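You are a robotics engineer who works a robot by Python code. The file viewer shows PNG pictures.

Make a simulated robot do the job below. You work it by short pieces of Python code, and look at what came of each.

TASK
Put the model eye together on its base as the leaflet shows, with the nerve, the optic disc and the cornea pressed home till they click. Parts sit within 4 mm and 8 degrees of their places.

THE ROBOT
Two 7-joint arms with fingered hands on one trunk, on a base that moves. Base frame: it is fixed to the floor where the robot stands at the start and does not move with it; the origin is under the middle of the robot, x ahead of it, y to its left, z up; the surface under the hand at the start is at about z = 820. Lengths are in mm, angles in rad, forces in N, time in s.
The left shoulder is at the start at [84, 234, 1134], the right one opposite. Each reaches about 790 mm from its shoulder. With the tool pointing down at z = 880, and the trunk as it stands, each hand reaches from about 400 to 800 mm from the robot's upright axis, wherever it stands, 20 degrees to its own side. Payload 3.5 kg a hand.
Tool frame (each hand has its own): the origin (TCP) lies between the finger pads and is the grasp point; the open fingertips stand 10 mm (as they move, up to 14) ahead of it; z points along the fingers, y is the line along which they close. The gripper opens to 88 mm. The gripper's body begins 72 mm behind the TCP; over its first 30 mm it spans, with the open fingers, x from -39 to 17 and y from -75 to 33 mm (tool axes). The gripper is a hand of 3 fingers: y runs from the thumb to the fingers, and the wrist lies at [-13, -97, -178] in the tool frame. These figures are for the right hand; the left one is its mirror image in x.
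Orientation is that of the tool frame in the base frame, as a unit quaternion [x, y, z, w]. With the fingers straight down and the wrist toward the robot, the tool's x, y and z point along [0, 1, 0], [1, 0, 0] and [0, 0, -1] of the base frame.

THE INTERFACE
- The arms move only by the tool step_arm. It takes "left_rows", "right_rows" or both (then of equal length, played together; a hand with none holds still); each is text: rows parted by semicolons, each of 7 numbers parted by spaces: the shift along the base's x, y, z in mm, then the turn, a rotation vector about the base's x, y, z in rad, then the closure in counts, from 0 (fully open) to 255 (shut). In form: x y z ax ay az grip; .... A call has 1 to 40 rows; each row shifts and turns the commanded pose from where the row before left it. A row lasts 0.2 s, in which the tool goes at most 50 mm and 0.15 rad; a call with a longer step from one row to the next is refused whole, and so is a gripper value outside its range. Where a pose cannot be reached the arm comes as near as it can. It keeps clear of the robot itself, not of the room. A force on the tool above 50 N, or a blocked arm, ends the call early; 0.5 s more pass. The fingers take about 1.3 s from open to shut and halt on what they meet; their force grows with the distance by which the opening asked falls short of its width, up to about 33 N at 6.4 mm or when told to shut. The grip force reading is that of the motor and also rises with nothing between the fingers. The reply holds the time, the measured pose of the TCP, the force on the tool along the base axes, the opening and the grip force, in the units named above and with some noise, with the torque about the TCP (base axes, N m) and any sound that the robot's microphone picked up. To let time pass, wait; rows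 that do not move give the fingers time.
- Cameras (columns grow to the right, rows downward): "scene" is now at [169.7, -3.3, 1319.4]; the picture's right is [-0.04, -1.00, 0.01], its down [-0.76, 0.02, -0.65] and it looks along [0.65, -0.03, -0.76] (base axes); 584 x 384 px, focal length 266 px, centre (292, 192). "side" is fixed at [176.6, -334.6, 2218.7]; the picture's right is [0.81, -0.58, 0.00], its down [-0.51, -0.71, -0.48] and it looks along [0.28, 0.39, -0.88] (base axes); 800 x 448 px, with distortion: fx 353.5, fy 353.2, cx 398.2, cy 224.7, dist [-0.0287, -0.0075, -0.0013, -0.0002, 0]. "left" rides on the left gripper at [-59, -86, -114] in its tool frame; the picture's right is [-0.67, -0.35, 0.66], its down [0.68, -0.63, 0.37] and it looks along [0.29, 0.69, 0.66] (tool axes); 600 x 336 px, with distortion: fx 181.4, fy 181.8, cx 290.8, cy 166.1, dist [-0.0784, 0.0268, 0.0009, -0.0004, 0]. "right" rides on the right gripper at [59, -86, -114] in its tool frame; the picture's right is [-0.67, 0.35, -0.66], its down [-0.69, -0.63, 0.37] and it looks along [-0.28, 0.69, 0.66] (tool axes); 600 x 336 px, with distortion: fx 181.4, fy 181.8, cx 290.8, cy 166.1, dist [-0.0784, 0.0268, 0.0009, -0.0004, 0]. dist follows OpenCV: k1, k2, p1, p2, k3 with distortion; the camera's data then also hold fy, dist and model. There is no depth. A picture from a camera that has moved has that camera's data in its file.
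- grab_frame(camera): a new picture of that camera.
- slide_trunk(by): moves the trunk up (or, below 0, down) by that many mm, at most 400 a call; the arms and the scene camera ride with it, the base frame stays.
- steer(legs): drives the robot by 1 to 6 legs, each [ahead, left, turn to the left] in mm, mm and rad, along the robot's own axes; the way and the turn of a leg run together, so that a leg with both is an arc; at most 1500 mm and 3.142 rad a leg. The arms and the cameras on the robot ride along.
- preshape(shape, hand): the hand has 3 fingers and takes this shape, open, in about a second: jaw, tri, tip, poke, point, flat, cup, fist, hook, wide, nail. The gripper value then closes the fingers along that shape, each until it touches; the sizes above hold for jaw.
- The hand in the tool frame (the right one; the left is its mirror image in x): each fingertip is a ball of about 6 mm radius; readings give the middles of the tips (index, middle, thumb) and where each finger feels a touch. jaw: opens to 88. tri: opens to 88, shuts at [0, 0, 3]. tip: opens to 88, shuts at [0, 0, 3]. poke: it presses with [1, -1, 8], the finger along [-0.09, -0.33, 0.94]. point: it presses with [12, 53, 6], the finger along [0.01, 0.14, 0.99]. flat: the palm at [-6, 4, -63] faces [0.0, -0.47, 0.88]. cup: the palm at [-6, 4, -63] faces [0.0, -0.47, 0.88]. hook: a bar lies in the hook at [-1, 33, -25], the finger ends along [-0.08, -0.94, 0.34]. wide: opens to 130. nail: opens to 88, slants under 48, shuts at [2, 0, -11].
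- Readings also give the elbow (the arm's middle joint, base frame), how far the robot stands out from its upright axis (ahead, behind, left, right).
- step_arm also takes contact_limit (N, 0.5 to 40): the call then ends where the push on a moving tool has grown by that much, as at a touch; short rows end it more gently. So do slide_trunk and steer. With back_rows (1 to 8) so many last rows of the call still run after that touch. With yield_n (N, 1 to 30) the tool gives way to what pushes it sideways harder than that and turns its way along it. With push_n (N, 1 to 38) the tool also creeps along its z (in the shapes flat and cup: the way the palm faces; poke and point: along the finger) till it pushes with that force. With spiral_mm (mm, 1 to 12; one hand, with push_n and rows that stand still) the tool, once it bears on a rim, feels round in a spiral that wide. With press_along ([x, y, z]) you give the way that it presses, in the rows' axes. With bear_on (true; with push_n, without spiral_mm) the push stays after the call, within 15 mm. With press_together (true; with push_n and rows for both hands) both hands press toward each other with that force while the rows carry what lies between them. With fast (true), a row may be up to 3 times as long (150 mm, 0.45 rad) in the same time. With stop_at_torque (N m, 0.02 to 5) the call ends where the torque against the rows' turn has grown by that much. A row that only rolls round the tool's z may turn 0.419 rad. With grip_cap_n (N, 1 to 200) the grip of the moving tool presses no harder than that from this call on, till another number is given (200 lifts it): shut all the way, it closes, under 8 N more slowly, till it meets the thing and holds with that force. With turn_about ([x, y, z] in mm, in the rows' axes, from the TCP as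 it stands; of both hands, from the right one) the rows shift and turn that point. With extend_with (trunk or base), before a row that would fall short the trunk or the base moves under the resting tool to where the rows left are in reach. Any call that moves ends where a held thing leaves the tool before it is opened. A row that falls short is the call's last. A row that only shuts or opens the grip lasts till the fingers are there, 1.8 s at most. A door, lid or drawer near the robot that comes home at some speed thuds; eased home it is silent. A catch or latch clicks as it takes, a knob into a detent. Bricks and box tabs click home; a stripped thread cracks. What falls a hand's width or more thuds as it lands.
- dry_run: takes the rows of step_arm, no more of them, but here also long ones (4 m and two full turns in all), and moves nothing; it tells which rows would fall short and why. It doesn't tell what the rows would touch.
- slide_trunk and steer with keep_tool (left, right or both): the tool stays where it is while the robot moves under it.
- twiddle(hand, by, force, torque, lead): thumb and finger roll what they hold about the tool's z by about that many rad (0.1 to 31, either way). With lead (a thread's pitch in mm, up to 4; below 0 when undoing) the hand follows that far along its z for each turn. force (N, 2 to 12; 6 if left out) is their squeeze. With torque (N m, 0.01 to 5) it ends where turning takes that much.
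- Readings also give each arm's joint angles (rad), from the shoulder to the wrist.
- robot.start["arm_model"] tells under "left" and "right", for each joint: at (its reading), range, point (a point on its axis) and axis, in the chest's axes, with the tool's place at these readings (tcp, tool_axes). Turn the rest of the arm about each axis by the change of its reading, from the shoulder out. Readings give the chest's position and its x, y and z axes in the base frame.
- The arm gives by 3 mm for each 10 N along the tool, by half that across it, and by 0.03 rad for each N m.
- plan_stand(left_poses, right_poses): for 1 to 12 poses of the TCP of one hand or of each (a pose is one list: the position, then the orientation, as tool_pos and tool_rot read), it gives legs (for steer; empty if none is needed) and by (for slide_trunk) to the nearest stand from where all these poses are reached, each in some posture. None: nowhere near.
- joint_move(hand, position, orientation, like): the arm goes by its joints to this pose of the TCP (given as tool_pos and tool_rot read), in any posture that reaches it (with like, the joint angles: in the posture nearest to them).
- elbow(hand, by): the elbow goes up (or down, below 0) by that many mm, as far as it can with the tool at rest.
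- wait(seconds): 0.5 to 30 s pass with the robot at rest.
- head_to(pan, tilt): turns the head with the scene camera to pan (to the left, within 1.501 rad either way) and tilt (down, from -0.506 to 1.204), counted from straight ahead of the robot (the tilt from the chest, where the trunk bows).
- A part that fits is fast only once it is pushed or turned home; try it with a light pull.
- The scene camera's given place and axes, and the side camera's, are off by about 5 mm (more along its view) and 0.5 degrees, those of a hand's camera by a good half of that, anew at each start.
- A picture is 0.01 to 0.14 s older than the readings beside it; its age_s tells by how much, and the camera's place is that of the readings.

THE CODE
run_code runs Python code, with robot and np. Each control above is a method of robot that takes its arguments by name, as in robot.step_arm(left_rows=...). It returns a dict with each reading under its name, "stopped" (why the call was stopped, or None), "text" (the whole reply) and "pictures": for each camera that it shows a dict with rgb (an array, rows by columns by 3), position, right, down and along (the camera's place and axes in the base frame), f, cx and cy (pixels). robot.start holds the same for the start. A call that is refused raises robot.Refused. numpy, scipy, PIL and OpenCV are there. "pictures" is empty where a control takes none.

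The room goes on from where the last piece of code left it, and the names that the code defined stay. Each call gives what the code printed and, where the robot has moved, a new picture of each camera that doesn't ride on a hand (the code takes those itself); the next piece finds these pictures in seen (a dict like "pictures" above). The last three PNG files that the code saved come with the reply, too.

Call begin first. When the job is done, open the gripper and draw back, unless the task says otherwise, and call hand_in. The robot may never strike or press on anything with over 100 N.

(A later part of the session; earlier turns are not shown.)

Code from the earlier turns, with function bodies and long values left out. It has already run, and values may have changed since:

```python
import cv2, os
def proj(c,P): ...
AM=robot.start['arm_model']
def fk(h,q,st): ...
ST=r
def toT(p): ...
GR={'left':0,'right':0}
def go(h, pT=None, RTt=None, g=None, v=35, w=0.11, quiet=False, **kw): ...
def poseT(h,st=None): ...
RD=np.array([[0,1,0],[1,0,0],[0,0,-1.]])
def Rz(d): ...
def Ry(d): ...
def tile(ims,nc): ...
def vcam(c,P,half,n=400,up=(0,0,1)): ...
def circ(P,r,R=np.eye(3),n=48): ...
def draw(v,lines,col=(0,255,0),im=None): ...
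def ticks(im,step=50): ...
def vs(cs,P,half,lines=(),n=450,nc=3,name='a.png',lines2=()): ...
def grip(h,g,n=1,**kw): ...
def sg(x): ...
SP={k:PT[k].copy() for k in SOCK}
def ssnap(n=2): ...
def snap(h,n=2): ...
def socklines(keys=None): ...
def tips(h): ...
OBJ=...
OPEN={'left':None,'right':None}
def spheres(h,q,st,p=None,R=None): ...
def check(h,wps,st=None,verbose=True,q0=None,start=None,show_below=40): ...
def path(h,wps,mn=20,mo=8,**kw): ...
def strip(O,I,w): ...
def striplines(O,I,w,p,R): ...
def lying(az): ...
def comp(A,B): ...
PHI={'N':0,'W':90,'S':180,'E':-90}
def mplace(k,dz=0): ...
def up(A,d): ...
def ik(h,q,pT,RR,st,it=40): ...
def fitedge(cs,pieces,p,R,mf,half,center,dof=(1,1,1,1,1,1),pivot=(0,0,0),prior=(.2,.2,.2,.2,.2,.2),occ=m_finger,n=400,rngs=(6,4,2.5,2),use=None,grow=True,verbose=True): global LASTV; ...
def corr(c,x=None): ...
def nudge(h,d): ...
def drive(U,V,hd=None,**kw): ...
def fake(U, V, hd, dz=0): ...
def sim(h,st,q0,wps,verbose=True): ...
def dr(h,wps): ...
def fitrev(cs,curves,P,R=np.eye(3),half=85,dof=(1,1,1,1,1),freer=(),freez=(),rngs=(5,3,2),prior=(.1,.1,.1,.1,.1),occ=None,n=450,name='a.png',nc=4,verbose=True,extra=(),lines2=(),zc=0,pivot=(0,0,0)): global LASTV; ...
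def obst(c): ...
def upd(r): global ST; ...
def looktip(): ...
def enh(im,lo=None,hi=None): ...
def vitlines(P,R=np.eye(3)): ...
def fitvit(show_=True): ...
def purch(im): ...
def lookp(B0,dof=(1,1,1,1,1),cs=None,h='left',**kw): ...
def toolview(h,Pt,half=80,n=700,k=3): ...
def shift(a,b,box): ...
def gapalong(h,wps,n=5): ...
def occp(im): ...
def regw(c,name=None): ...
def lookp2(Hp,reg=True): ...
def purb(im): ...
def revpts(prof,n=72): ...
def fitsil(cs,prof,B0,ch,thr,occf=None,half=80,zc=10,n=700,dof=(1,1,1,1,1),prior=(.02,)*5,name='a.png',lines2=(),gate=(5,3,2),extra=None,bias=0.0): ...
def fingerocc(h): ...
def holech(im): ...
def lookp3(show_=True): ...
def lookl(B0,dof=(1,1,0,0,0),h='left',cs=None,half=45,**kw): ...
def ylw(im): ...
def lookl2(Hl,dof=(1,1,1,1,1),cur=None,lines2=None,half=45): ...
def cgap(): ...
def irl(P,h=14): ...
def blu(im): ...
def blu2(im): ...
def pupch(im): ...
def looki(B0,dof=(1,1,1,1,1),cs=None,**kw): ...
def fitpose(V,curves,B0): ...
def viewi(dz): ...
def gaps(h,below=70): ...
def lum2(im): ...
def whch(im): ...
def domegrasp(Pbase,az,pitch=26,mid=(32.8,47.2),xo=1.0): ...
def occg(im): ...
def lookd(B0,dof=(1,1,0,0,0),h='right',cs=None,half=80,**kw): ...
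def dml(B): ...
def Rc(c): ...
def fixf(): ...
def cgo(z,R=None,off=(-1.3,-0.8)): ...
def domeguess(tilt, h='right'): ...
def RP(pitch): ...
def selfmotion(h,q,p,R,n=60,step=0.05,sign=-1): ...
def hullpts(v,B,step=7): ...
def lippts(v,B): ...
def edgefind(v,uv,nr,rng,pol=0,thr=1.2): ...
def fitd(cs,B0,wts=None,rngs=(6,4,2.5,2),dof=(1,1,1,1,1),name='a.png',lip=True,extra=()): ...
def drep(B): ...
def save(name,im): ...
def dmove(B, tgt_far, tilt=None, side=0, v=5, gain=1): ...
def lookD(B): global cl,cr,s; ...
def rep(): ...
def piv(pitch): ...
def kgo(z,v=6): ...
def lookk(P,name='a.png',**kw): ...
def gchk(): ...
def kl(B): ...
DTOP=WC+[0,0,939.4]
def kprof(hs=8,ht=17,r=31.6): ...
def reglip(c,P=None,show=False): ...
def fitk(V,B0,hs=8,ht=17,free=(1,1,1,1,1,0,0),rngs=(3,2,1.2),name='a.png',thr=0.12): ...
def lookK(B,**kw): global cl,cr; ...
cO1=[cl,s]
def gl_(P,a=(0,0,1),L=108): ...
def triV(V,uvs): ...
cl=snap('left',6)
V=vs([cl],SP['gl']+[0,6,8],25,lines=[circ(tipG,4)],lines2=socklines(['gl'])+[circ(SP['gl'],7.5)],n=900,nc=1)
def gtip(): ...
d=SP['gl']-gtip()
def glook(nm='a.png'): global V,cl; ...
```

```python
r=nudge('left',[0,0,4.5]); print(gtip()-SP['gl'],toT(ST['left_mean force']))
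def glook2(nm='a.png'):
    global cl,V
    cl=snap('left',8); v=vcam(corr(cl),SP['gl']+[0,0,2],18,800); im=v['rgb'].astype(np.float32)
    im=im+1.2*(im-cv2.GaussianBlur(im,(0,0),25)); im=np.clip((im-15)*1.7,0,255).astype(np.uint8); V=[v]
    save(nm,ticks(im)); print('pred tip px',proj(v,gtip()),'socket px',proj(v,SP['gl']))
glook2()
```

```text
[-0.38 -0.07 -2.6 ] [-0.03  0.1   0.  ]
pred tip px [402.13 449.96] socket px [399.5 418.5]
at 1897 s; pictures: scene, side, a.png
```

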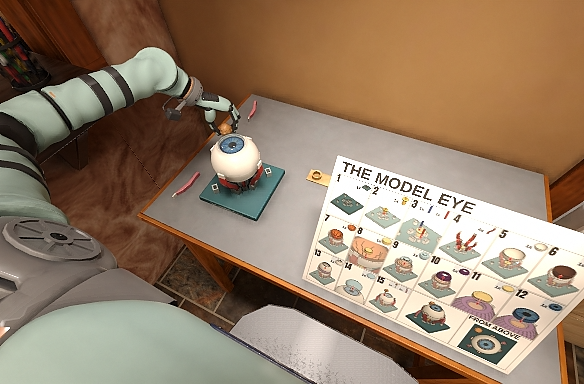

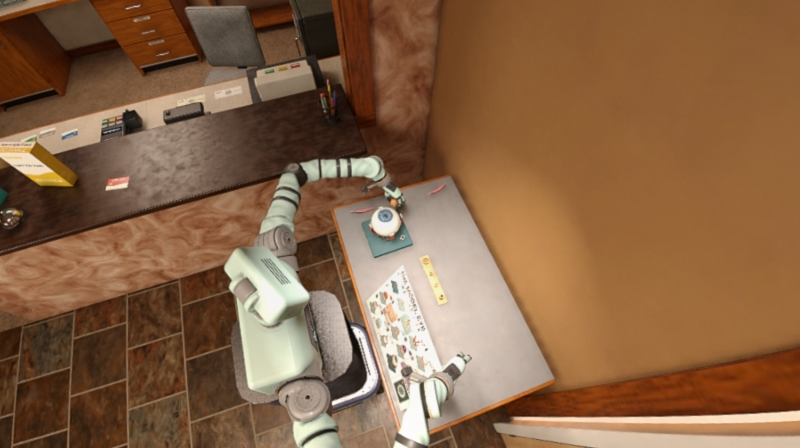

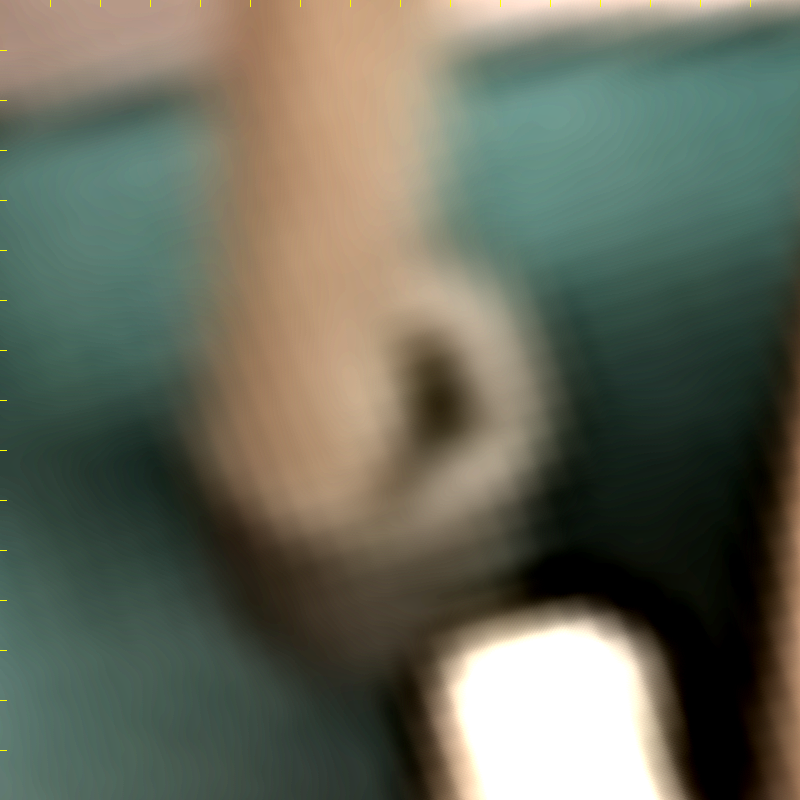

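```python
rgt=V[0]['right'].copy(); fwd=np.cross([0,0,1],rgt); print(rgt,fwd)
nudge('left',[0,0,2]); nudge('left',3*rgt+2.0*fwd); print(gtip()-SP['gl'],toT(ST['left_mean force'])); glook2()
```

```text
[-0.14 -0.99  0.  ] [ 0.99 -0.14  0.  ]
[ 1.62 -3.65 -0.8 ] [-0.12 -0.02 -0.11]
pred tip px [475.2  385.39] socket px [399.5  418.02]
at 1898 s; pictures: scene, side, a.png
```

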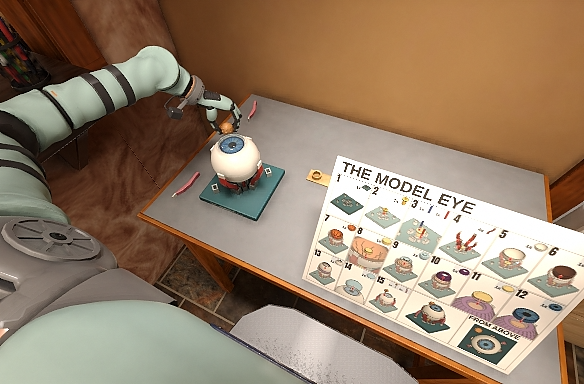

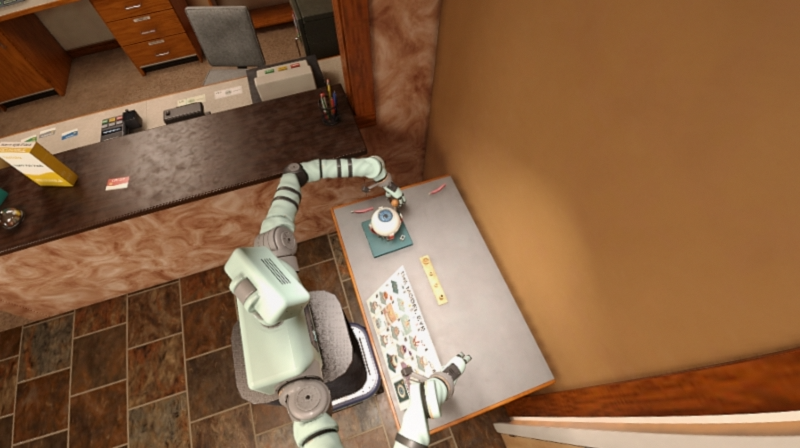

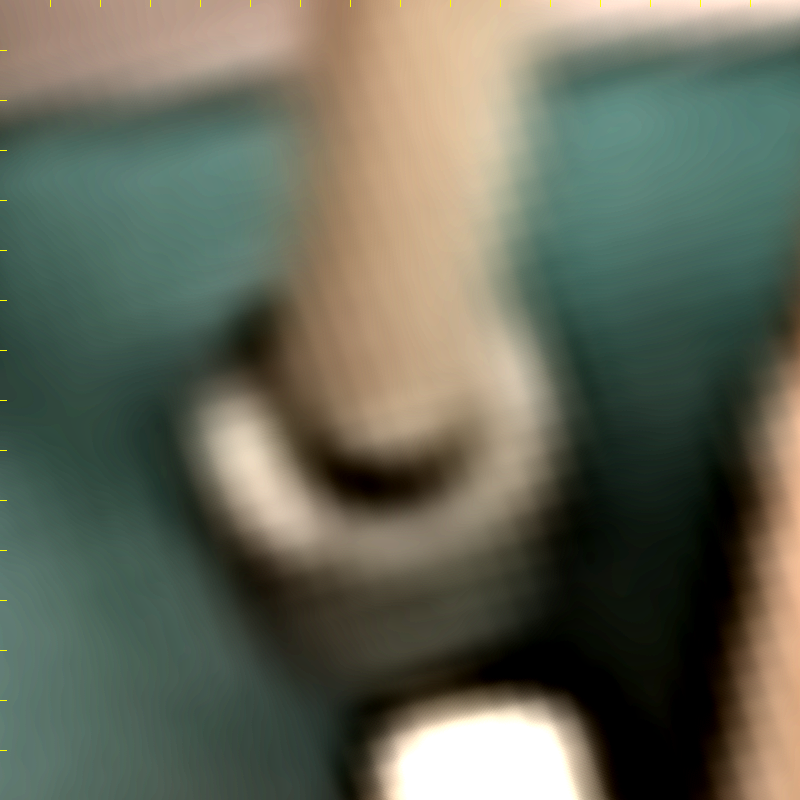

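```python
nudge('left',-0.3*rgt-0.6*fwd+[0,0,-1.2]); print(gtip()-SP['gl'],toT(ST['left_mean force']))
for i in range(16):
    r=nudge('left',[0,0,-1.0 if i<4 else -2]); F=toT(ST['left_mean force']); print(gtip()-SP['gl'],F)
    if np.linalg.norm(F)>2 or r['stopped']: break
glook2()
```

```text
[ 0.11 -3.15 -1.3 ] [ 0.26  0.06 -0.14]
[-1.28 -3.36 -2.3 ] [-0.18  0.15 -0.25]
[ 1.72 -4.35 -2.2 ] [-0.05 -0.21 -0.32]
[ 0.4  -4.11 -3.  ] [0.02 0.34 0.16]
[ 1.1  -2.97 -4.8 ] [ 0.23  0.37 -0.67]
[ 0.79 -1.91 -7.4 ] [-0.24  0.33 -0.35]
[  1.98  -3.13 -10.  ] [ 0.07 -0.07 -0.54]
[  1.25  -3.13 -11.2 ] [ 0.28 -0.09 -0.14]
[ -0.3   -4.22 -12.8 ] [ 0.09 -0.19 -0.48]
[  0.8   -3.37 -14.6 ] [-0.15  0.08 -0.41]
[  0.19  -4.49 -15.6 ] [-0.4  -0.03 -0.15]
[  0.58  -3.33 -18.7 ] [0.4  0.34 0.09]
[  0.45  -4.31 -19.9 ] [0.17 0.26 1.66]
[  0.68  -4.9  -20.5 ] [0.42 0.91 3.55]
pred tip px [497.51 588.65] socket px [399.5  419.72]
at 1908 s; pictures: scene, side, a.png
```

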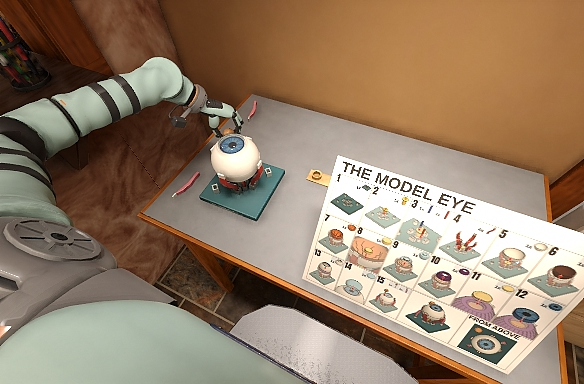

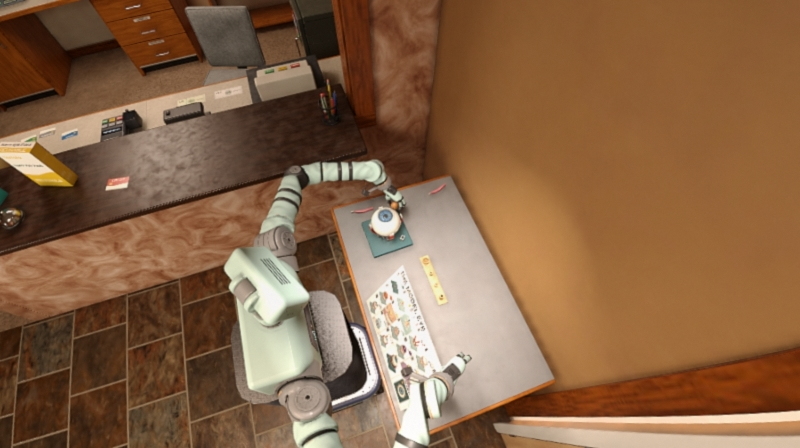

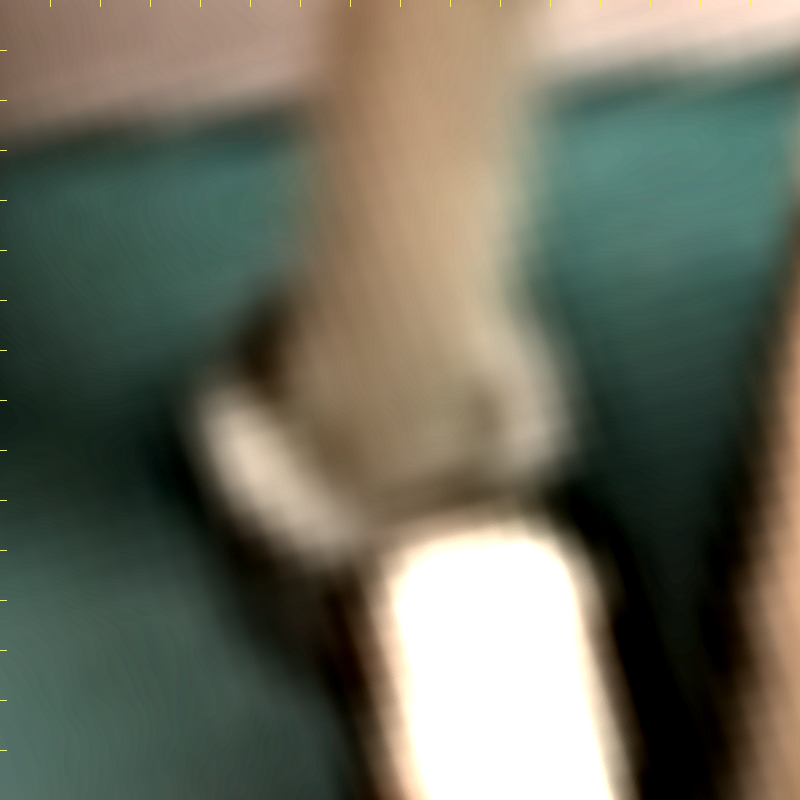

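```python
nudge('left',[0,1.5,1.2]); print(gtip()-SP['gl'],toT(ST['left_mean force']))
nudge('left',[-0.4,2.6,0]); print(gtip()-SP['gl'],toT(ST['left_mean force']),ST['left_touch'])
T_=poseT('left'); print('ball',T_[0]+T_[1]@[1.2,-0.8,2]-SP['gl'])
grip('left',150,2); print(ST['left_opening'],ST.get('left_touch'))
p,R=poseT('left'); go('left',p+[3,3,40],R,v=6,quiet=True); g1=snap('left',5)
go('left',p+[60,30,70],Rz(-75)@RD,v=12,w=0.06,quiet=True); g2=snap('left',5); s=ssnap(4); print(gaps('left'))
PGs=np.r_[SP['gl'][:2],947.]
V=vs([g1,g2,s],PGs+[0,0,-40],70,lines=gl_(PGs,L=90)+[circ(PGs,16.5)],lines2=socklines(['gl']),n=640,nc=3)
```

```text
[  0.75  -3.18 -20.1 ] [-0.22  0.01  2.23]
[  1.48  -0.36 -21.6 ] [-0.16 -0.34  1.67] [[-4.1, 12.8, 2.5], [6.8, 13.1, 2.4], [1.2, -14.8, 1.8]]
ball [ 0.74  0.41 84.9 ]
34.7 None
{'eye': (69, 'finger')}
at 1916 s; pictures: scene, side, a.png
```

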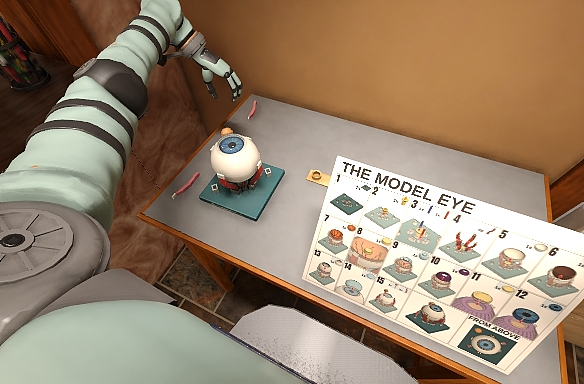

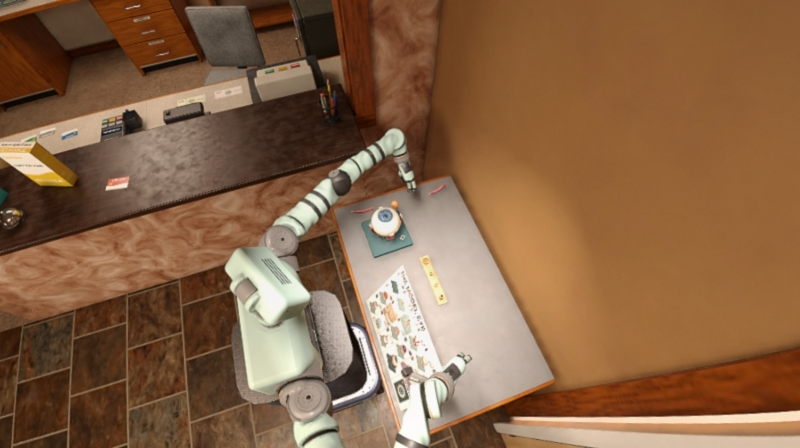

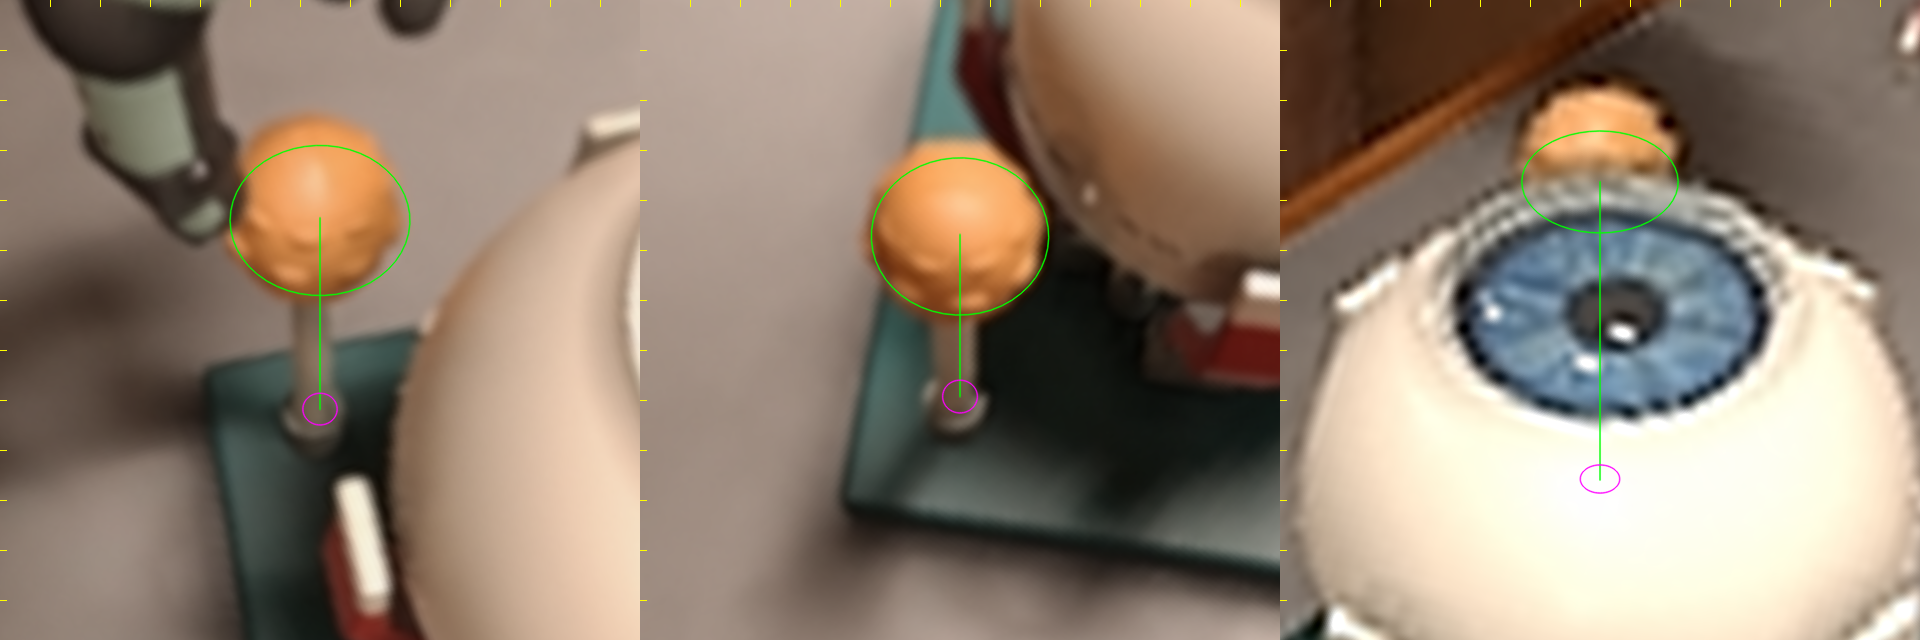

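```python
Pb,e_=triV(V[:2],[(314,208),(315,228)]); Ps,e2_=triV(V[:2],[(313,418),(313,404)]); print(Pb,e_,Ps,e2_,Pb-Ps)
OBJ['gland']=[515.5,481,17,964]; SKIP={'nerve','dome'}
# ortho view of the strip's top face
def ortho(c,P,half,n=900):
    cc=corr(c); g=(np.arange(n)-(n-1)/2)*2*half/n; Y,X=np.meshgrid(-g,-g)
    Pw=np.c_[P[0]+X.ravel(),P[1]+Y.ravel(),np.full(n*n,P[2])]; uv=proj(cc,Pw).astype(np.float32).reshape(n,n,2)
    return np.clip(cv2.remap(np.asarray(cc['rgb'],np.float32),uv[...,0],uv[...,1],cv2.INTER_CUBIC),0,255).astype(np.uint8)
save('a.png',tile([ticks(ortho(c_,[385,570,831],60,900)) for c_ in (cO1[2],cO1[3])],2))
```

```text
[516.08 481.63 949.62] [0.32, 0.32] [516.61 481.89 850.74] [0.97, 0.97] [-0.53 -0.25 98.89]
at 1916 s; pictures: a.png
```

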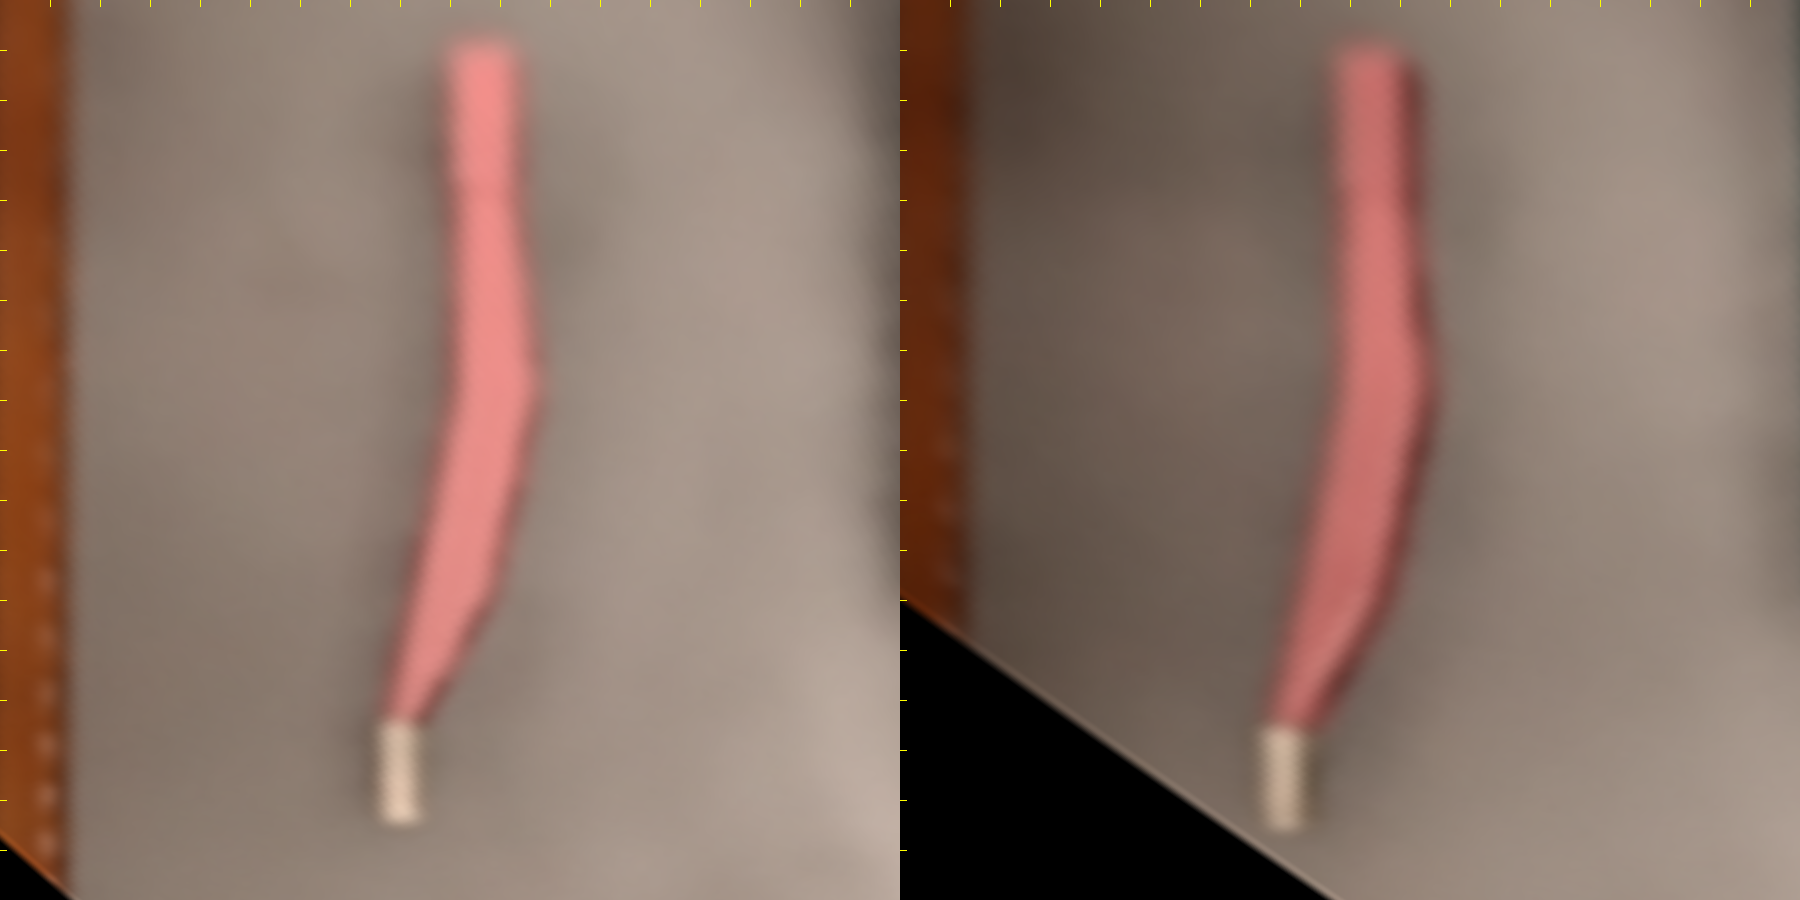

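```python
OO=np.array([[4,0],[4,20],[6.9,46],[0.3,74.3],[-10,90.6],[-10.3,104.5]]); OI=np.array([[-4,0],[-4,20],[-3.6,46],[-10.7,74.3],[-14.2,90.6],[-14.4,104.5]]); OW=11.
OBL=strip(OO,OI,OW)
PHI['oNE']=-45; PHI['oSW']=135
def ograsp(roll,ys,zc=58,xc=None,h='right'):
    # tool in the strip's frame; leans outward by roll; ys: sign of tool y along the width axis
    xc=(np.interp(zc,OO[:,1],OO[:,0])+np.interp(zc,OI[:,1],OI[:,0]))/2 if xc is None else xc
    a=np.radians(roll); z=-np.array([np.sin(a),0,np.cos(a)]); y=np.array([0,ys,0.]); R=np.c_[np.cross(y,z),y,z]
    return np.array([xc,0,zc])-R@[(-1.3 if h=='right' else 1.3),0,3],R
_ob3=obst
def obst(c):
    D=_ob3(c); D['eye']=min(np.linalg.norm(c-DTOP)-61,np.linalg.norm(c-DTOP-[0,0,38])-34); return D
qR=[1.44,-0.09,-1.04,0.99,1.22,-1.28,0.86]; qL=[0.9,1.2,-0.7,1.6,1.6,-1.2,0.9]
for stand in ((-30,195),(20,195)):
  st=fake(*stand,0)
  for k,ys in (('oNE',1),('oSW',-1)):
    for roll in (10,25,45):
        T=comp(mplace(k),ograsp(roll,ys)); print('RIGHT',stand,k,roll,end=' '); o=sim('right',st,qR,[up(T,60),T],verbose=False)
        print('ik %.3f'%max(x[0] for x in o),{a:b for a,b in o[-1][1].items() if b[0]<45},o[-1][2])
```

```text
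RIGHT (-30, 195) oNE 10 ik 0.002 {'leaflet': (4, 'fore'), 'sock': (29, 'finger'), 'mE': (13, 'finger'), 'mN': (9, 'finger'), 'eye': (4, 'finger')} [ 1.26 -0.08 -0.95  0.63  1.35 -0.94  0.29]
RIGHT (-30, 195) oNE 25 ik 0.010 {'leaflet': (-18, 'fore'), 'sock': (27, 'finger'), 'mE': (15, 'finger'), 'mN': (14, 'finger'), 'eye': (4, 'finger')} [ 1.37 -0.21 -0.71  0.15  1.77 -0.96 -0.19]
RIGHT (-30, 195) oNE 45 ik 0.130 {'leaflet': (-43, 'fore'), 'sock': (34, 'finger'), 'mE': (8, 'finger'), 'mN': (19, 'finger'), 'eye': (1, 'finger')} [ 1.31 -0.01 -1.34  0.37  2.72 -0.92 -0.26]
RIGHT (-30, 195) oSW 10 ik 0.002 {'sock': (29, 'finger'), 'mW': (7, 'finger'), 'mS': (16, 'finger'), 'eye': (4, 'finger')} [ 1.37 -0.36 -1.29  0.72  0.94 -1.12  0.98]
RIGHT (-30, 195) oSW 25 ik 0.559 {'gland': (39, 'finger'), 'sock': (27, 'finger'), 'mW': (3, 'finger'), 'mS': (-8, 'finger'), 'eye': (-33, 'finger')} [ 1.47 -0.31 -1.54  0.87  1.   -1.3   1.2 ]
RIGHT (-30, 195) oSW 45 ik 0.474 {'mW': (30, 'finger'), 'mS': (-5, 'finger'), 'eye': (-25, 'finger')} [ 1.49 -0.19 -1.39  1.11  0.98 -1.48  1.06]
RIGHT (20, 195) oNE 10 ik 0.001 {'leaflet': (-21, 'fore'), 'sock': (29, 'finger'), 'mE': (13, 'finger'), 'mN': (9, 'finger'), 'eye': (3, 'finger')} [ 1.15  0.05 -1.06  1.04  1.19 -1.03  0.65]
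RIGHT (20, 195) oNE 25 ik 0.002 {'leaflet': (-42, 'fore'), 'sock': (27, 'finger'), 'mE': (16, 'finger'), 'mN': (14, 'finger'), 'eye': (4, 'finger')} [ 1.09  0.03 -0.9   0.92  1.46 -1.    0.39]
RIGHT (20, 195) oNE 45 ik 0.000 {'leaflet': (-43, 'fore'), 'sock': (25, 'finger'), 'mE': (17, 'finger'), 'mN': (15, 'finger'), 'eye': (5, 'finger')} [ 1.09 -0.07 -0.65  0.57  1.85 -1.11  0.03]
RIGHT (20, 195) oSW 10 ik 0.002 {'sock': (29, 'finger'), 'mW': (7, 'finger'), 'mS': (16, 'finger'), 'eye': (4, 'finger')} [ 1.32 -0.31 -1.35  0.99  0.91 -1.31  1.21]
RIGHT (20, 195) oSW 25 ik 0.477 {'gland': (37, 'finger'), 'sock': (12, 'finger'), 'mW': (-9, 'finger'), 'mS': (-11, 'palm'), 'eye': (-29, 'finger')} [ 1.51 -0.33 -1.65  0.98  1.11 -1.45  1.41]
RIGHT (20, 195) oSW 45 ik 0.423 {'mW': (21, 'finger'), 'mS': (-7, 'finger'), 'eye': (-25, 'finger')} [ 1.48 -0.22 -1.46  1.24  0.94 -1.62  1.32]
at 1916 s; pictures: none, as the robot has not moved
```

```python
def clearance(h,q,st,skip=()):
    best={}
    for c,r_,nm in spheres(h,q,st):
        for k,d in obst(c).items():
            if k in skip or (nm=='finger' and k in ('table','eye','sock','mE','mN','mW','mS')): continue
            if k not in best or d-r_<best[k][0]: best[k]=(round(d-r_),nm)
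    return best
def postures(h,T,st,seeds,n=14):
    rg=np.array(AM[h]['range']); out=[]; rs=np.random.RandomState(1)
    for i in range(n):
        q0=np.array(seeds[i%len(seeds)],float)+(rs.randn(7)*[.4,.4,.5,.3,.8,.3,1.0] if i>=len(seeds) else 0); q0=np.clip(q0,rg[:,0]+.1,rg[:,1]-.1)
        q,e=ik(h,q0,T[0],T[1],st,it=60)
        if e>0.004: continue
        m=np.minimum(q-rg[:,0],rg[:,1]-q).min(); b=clearance(h,q,st); out.append((min(v[0] for v in b.values()),round(m,2),q,{a:c for a,c in b.items() if c[0]<60},toT(fk(h,q,st)[2][3]).round()))
    return sorted(out,key=lambda x:-min(x[0],60)-30*min(x[1],.5))
OPEN['left']=11; OPEN['right']=11
seedsL=[[0.9,1.2,-0.7,1.6,1.6,-1.2,0.9],[0.6,0.5,0.1,2.0,1.6,-2.4,1.1],[1.0,0.8,-0.9,1.5,0.6,-1.2,2.2]]
for stand in ((20,52),(-20,120)):
  st=fake(*stand,0)
  for k,ys in (('oNE',1),('oSW',-1)):
    for roll in (25,40,55):
        T=comp(mplace(k),ograsp(roll,ys,h='left')); o=postures('left',T,st,seedsL,n=10)
        print(stand,k,roll,len(o),o[0] if o else None)
```

```text
(20, 52) oNE 25 10 (25, np.float64(0.54), array([ 1.03,  0.83, -1.19,  1.54,  1.5 , -2.32,  2.41]), {'leaflet': (53, 'wrist'), 'mE': (32, 'palm'), 'mN': (37, 'knuckle'), 'eye': (25, 'palm')}, array([ 298.,  452., 1135.]))
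(20, 52) oNE 40 10 (41, np.float64(0.42), array([ 1.18,  0.7 , -1.42,  1.31,  1.71, -2.44,  2.4 ]), {'leaflet': (49, 'wrist'), 'mE': (47, 'palm'), 'mN': (50, 'knuckle'), 'eye': (41, 'knuckle')}, array([ 329.,  407., 1151.]))
(20, 52) oNE 55 10 (52, np.float64(0.3), array([ 1.25,  0.53, -1.57,  1.03,  1.85, -2.56,  2.31]), {'leaflet': (54, 'wrist'), 'eye': (52, 'knuckle')}, array([ 345.,  355., 1145.]))
(20, 52) oSW 25 10 (27, np.float64(0.37), array([-0.16,  1.42, -0.34,  2.15,  0.58, -1.01,  2.3 ]), {'mW': (35, 'knuckle'), 'mS': (37, 'palm'), 'eye': (27, 'knuckle')}, array([  44.,  590., 1173.]))
(20, 52) oSW 40 9 (40, np.float64(0.43), array([-0.4 ,  1.09, -0.02,  2.08,  0.51, -0.72,  1.97]), {'mW': (49, 'knuckle'), 'mS': (52, 'palm'), 'eye': (40, 'knuckle')}, array([ -25.,  557., 1099.]))
(20, 52) oSW 55 9 (52, np.float64(0.53), array([-0.46,  0.9 ,  0.06,  1.98,  0.55, -0.37,  1.71]), {'eye': (52, 'knuckle')}, array([ -55.,  525., 1063.]))
(-20, 120) oNE 25 10 (25, np.float64(0.59), array([ 1.18,  0.6 , -1.29,  1.26,  1.53, -2.27,  2.38]), {'leaflet': (53, 'wrist'), 'mE': (32, 'palm'), 'mN': (37, 'knuckle'), 'eye': (25, 'palm')}, array([ 296.,  448., 1141.]))
(-20, 120) oNE 40 10 (41, np.float64(0.5), array([ 1.27,  0.42, -1.44,  0.94,  1.67, -2.36,  2.26]), {'leaflet': (49, 'wrist'), 'mE': (47, 'palm'), 'mN': (50, 'knuckle'), 'eye': (41, 'knuckle')}, array([ 311.,  390., 1146.]))
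(-20, 120) oNE 55 10 (34, np.float64(0.25), array([ 1.27,  0.07, -1.35,  0.28,  1.37, -2.27,  1.82]), {'leaflet': (34, 'fore'), 'eye': (52, 'knuckle')}, array([ 296.,  288., 1123.]))
(-20, 120) oSW 25 10 (27, np.float64(0.37), array([ 0.01,  0.1 ,  0.29,  2.15,  0.56, -1.64,  1.22]), {'mW': (35, 'knuckle'), 'mS': (37, 'palm'), 'eye': (27, 'knuckle')}, array([ 21., 399., 930.]))
(-20, 120) oSW 40 10 (40, np.float64(0.39), array([-0.18,  0.83, -0.1 ,  2.12,  0.52, -1.04,  1.92]), {'counter': (47, 'upper'), 'mW': (49, 'knuckle'), 'mS': (52, 'palm'), 'eye': (40, 'knuckle')}, array([ -27.,  581., 1025.]))
(-20, 120) oSW 55 9 (52, np.float64(0.47), array([-0.28,  0.7 , -0.02,  2.04,  0.45, -0.64,  1.76]), {'eye': (52, 'knuckle')}, array([ -61.,  553., 1006.]))
at 1916 s; pictures: none, as the robot has not moved
```

```python
OPEN['left']=None; OPEN['right']=None
def olying(foot,az):
    return np.r_[foot[:2],820+OW/2],lying(az)
W1=olying([439.6,565.8],181.1)
Rp=Rz(15)@RD
wps=[(np.array([560,520,1080.]),Rz(-50)@RD),(np.array([420,540,1080.]),Rz(-5)@RD),(np.array([365,585,960.]),Rp),(np.array([358,598,880.]),Rp),(np.array([358,598,831.]),Rp),(np.array([362,540,831.]),Rp)]
check('left',wps,show_below=80); dr('left',wps)
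```

```text
[ 560.  520. 1080.] ik 0.000 {'gland': (72, 'finger')} elb [ 224.  551. 1219.] q [ 0.94  1.31 -0.6   1.05  2.4  -1.61 -0.49]
[ 420.  540. 1080.] ik 0.000 {} elb [  68.  548. 1396.] q [ 0.26  2.2  -0.65  1.95  2.27 -0.44  0.01]
[365. 585. 960.] ik 0.001 {'counter': (51, 'flange')} elb [ 175.  504. 1403.] q [-0.71  2.48 -0.4   1.98  2.14  0.42  0.15]
[358. 598. 880.] ik 0.081 {'counter': (22, 'wrist'), 'ftable': (47, 'finger')} elb [  90.  589. 1294.] q [ 0.69  1.85 -1.63  1.86  2.56  0.27 -0.73]
[358. 598. 831.] ik 0.000 {'counter': (35, 'wrist'), 'table': (58, 'knuckle'), 'ftable': (1, 'finger')} elb [ 151.  580. 1277.] q [ 1.25  1.65 -2.34  1.76  2.46  0.42 -0.58]
[362. 540. 831.] ik 0.000 {'counter': (55, 'wrist'), 'table': (58, 'knuckle'), 'sock': (43, 'finger'), 'mW': (64, 'finger'), 'mS': (74, 'cam'), 'eye': (76, 'palm'), 'ftable': (1, 'finger')} elb [ 174.  572. 1280.] q [ 1.37  1.58 -2.45  1.92  2.63  0.62 -0.8 ]
every row is in reach
at 1916 s; pictures: scene, side
```

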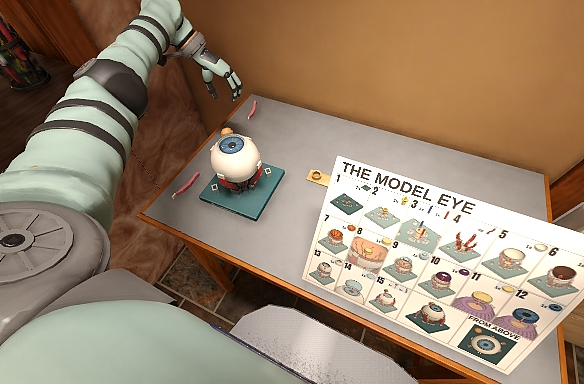

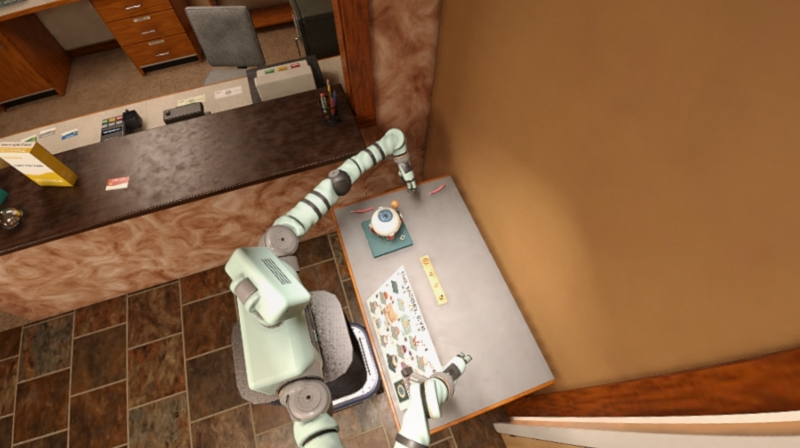

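```python
st=fake(10,0,0,0)
seedsL2=[[-0.1,1.0,0,2.0,1.3,-1.4,1.2],[0.2,0.6,0.3,1.9,1.5,-2.0,0.8],[0.3,1.3,-0.4,1.9,1.6,-1.0,0.5]]
for T in ((np.array([358,598,831.]),Rz(22)@RD),(np.array([362,540,831.]),Rz(22)@RD)):
    for o in postures('left',T,st,seedsL2,n=3): print(o)
def oface(foot,az):
    # lying on its concave face, foot's inner corner on the table
    z=Rz(az)@[1,0,0]; x=np.array([0,0,1.]); R=np.c_[x,np.cross(z,x),z]@Ry(6.42)
    return np.r_[foot[:2],820]-R@[-4,0,0],R
Wf=oface([425,590],220); print([(Wf[0]+Wf[1]@[a[0],0,a[1]])[2].round(1) for a in OI])
T=comp(Wf,ograsp(58,-1,h='left')); print(T)
for o in postures('left',T,st,seedsL2,n=3): print(o)
for k,ys in (('oNE',1),('oSW',-1)):
    T=comp(mplace(k),ograsp(58,ys,h='left')); print(k,postures('left',T,st,seedsL+seedsL2,n=10)[0])
```

```text
(47, np.float64(0.89), array([-0.26,  1.1 ,  0.06,  1.54,  1.11, -0.8 ,  0.58]), {'counter': (47, 'wrist'), 'table': (58, 'knuckle')}, array([  -3.,  509., 1097.]))
(47, np.float64(0.97), array([-0.1 ,  0.61,  0.55,  1.55,  1.03, -1.27,  0.23]), {'counter': (47, 'wrist'), 'table': (58, 'knuckle')}, array([ 18., 425., 990.]))
(47, np.float64(0.97), array([-0.18,  1.43, -0.38,  1.54,  0.99, -0.47,  0.93]), {'counter': (47, 'wrist'), 'table': (58, 'knuckle')}, array([  32.,  538., 1176.]))
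(54, np.float64(0.78), array([-0.27,  1.01,  0.07,  1.73,  0.93, -0.95,  0.81]), {'table': (58, 'knuckle'), 'sock': (54, 'knuckle')}, array([ -11.,  496., 1075.]))
(54, np.float64(0.77), array([-0.12,  0.5 ,  0.49,  1.74,  0.91, -1.34,  0.39]), {'table': (58, 'knuckle'), 'sock': (54, 'knuckle')}, array([  8., 397., 972.]))
(54, np.float64(0.78), array([-0.22,  1.35, -0.28,  1.73,  0.81, -0.69,  1.18]), {'table': (58, 'knuckle'), 'sock': (54, 'knuckle')}, array([  20.,  533., 1154.]))
[np.float64(820.0), np.float64(822.2), np.float64(825.5), np.float64(821.6), np.float64(820.0), np.float64(821.3)]
(array([379.19, 551.56, 831.36]), array([[ 0.69,  0.64,  0.33],
       [ 0.58, -0.77,  0.28],
       [ 0.43,  0.  , -0.9 ]]))
(39, np.float64(1.02), array([ 0.12,  1.55, -0.86,  1.48, -0.18,  0.34,  0.66]), {'counter': (39, 'wrist'), 'table': (52, 'knuckle'), 'sock': (39, 'knuckle')}, array([  70.,  540., 1202.]))
(39, np.float64(1.02), array([-0.13,  0.74,  0.41,  1.46,  1.68, -1.25, -1.24]), {'counter': (39, 'wrist'), 'table': (52, 'knuckle'), 'sock': (39, 'knuckle')}, array([  13.,  451., 1014.]))
(39, np.float64(0.94), array([-0.21,  0.98,  0.15,  1.46,  1.84, -0.93, -1.31]), {'counter': (39, 'wrist'), 'table': (52, 'knuckle'), 'sock': (39, 'knuckle')}, array([   3.,  493., 1066.]))
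oNE (46, np.float64(0.47), array([ 1.24,  0.57, -1.62,  0.94,  1.71, -2.39,  2.08]), {'leaflet': (46, 'fore'), 'eye': (54, 'knuckle')}, array([ 332.,  316., 1147.]))
oSW (54, np.float64(0.72), array([-0.43,  1.07,  0.01,  1.79,  0.67, -0.1 ,  1.63]), {'eye': (54, 'knuckle')}, array([ -45.,  501., 1098.]))
at 1916 s; pictures: none, as the robot has not moved
```

```python
path('left',[(np.array([575,505,1080.]),Rz(-60)@RD),(np.array([560,430,1100.]),Rz(-25)@RD)],mn=35,v=20,w=0.07)
drive(10,0)
r=upd(robot.elbow(hand='left',by=-150)); print(toT(ST['left_elbow']),ST['left_joint angles'],gaps('left',120))
Rp=Rz(22)@RD
wps=[(np.array([440,500,1085.]),Rz(0)@RD),(np.array([370,560,1020.]),Rp),(np.array([358,590,920.]),Rp),(np.array([358,598,831.]),Rp),(np.array([362,540,831.]),Rp)]
check('left',wps,show_below=80); dr('left',wps)
```

```text
left T [ 558.13  429.56 1100.1 ] F [-0.47  0.17  0.6 ] open 34.3 gf 0.0 elb [ 203.  565. 1249.]  ['stops so far: 1']
robot [13.62  0.47 -0.62]  ['stops so far: 1']
[ 243.58  434.34 1096.6 ] [0.716, 0.803, 0.173, 1.583, 1.702, -2.108, 0.489] {'eye': (104, 'finger')}
[ 440.  500. 1085.] ik 0.000 {'eye': (75, 'finger')} elb [ 125.  489. 1078.] q [ 0.26  0.95  0.53  1.85  1.71 -2.11  0.72]
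[ 370.  560. 1020.] ik 0.000 {} elb [  55.  464. 1028.] q [ 0.    0.77  0.72  1.97  1.42 -2.03  0.8 ]
[358. 590. 920.] ik 0.000 {'counter': (54, 'flange')} elb [ 38. 421. 989.] q [-0.04  0.57  0.75  1.79  1.15 -1.71  0.4 ]
[358. 598. 831.] ik 0.000 {'counter': (47, 'wrist'), 'table': (58, 'knuckle'), 'ftable': (1, 'finger')} elb [ 38. 395. 972.] q [-0.04  0.47  0.71  1.58  0.99 -1.4   0.13]
[362. 540. 831.] ik 0.000 {'counter': (66, 'wrist'), 'table': (58, 'knuckle'), 'sock': (47, 'finger'), 'mW': (67, 'finger'), 'mS': (61, 'cam'), 'eye': (74, 'palm'), 'ftable': (1, 'finger')} elb [ 28. 362. 955.] q [-0.07  0.35  0.64  1.78  0.89 -1.46  0.26]
every row is in reach
at 1922 s; pictures: scene, side
```

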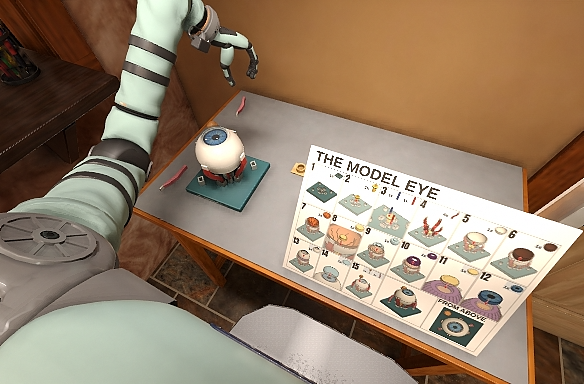

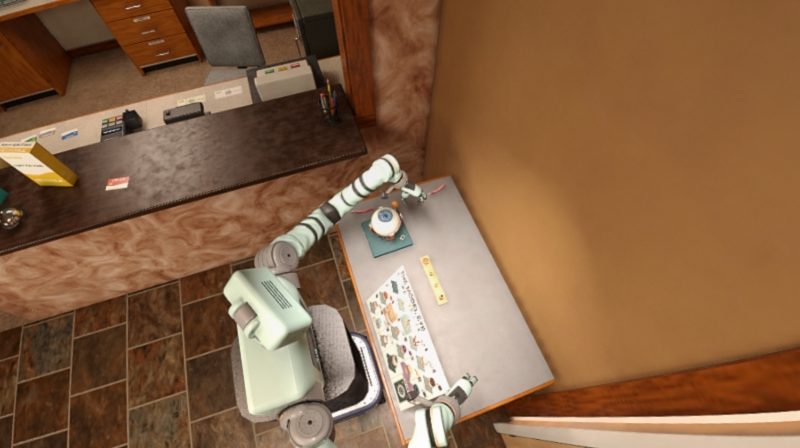

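```python
upd(robot.preshape(shape='poke',hand='left')); GR['left']=0
upd(robot.head_to(pan=0.75,tilt=0.9))
path('left',wps[:3],mn=35,v=20,w=0.07); print(gaps('left'),ST['left_fingertips'])
go('left',np.array([358,598,870.]),Rp,v=12,quiet=True); print(gaps('left'))
def pinkness(im):
    im=np.asarray(im,np.float32); return sg(((im[...,0]-im[...,1])/(im.sum(-1)+10)-0.115)/0.02)*sg((0.075-(im[...,1]-im[...,2])/(im.sum(-1)+10))/0.015)
def olook(W,cs=None,dof=(1,1,0,0,0,1),name='a.png',half=68,prior=(.05,)*6,rngs=(6,4,2.5,2),lines2=(),pivot=(0,0,45),nc=3,n=640):
    cs=cs or [snap('left',3)]; ctr=W[0]+W[1]@[-3,0,52]
    W2=fitedge(cs,OBL,W[0],W[1],pinkness,half,ctr,dof=dof,pivot=pivot,prior=prior,use=range(4),n=n,rngs=rngs)
    L=striplines(OO,OI,OW,*W2); ims=[]
    for v in LASTV:
        im=draw(v,lines2,(255,0,255),draw(v,L,im=v['rgb'].copy())); im=np.ascontiguousarray(im)
        for u in v['pts']: cv2.circle(im,tuple(int(round(a)) for a in u),1,(0,255,255),-1)
        ims.append(ticks(im))
    if name: save(name,tile(ims,min(nc,len(ims))))
    print('foot',W2[0],'az %.1f'%(np.degrees(np.arctan2(W2[1][1,2],W2[1][0,2]))%360),'x',W2[1][:,0],'y',W2[1][:,1]); return W2
cl=snap('left',4)
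W1=olook(W1,[cl,cO1[2],cO1[4]],lines2=[circ(tips('left')[0],6)])
```

```text
left T [360.67 591.5  921.4 ] F [ 0.3  -0.33  0.8 ] open 0.0 gf 0.1 elb [ 44. 422. 993.]  ['stops so far: 1']
{'counter': (53, 'flange')} [[-1.6, 1.3, 3.5], [7.5, -3.2, -40.3], [-5.3, -1.5, -35.8]]
{'counter': (48, 'wrist')}
edge fit: n [162, 178, 130] median px 0.31 grow [-0.47 -1.1  -0.84]
foot [441.09 566.11 825.5 ] az 180.7 x [ 0.01 -1.    0.  ] y [0. 0. 1.]
at 1933 s; pictures: scene, side, a.png
```

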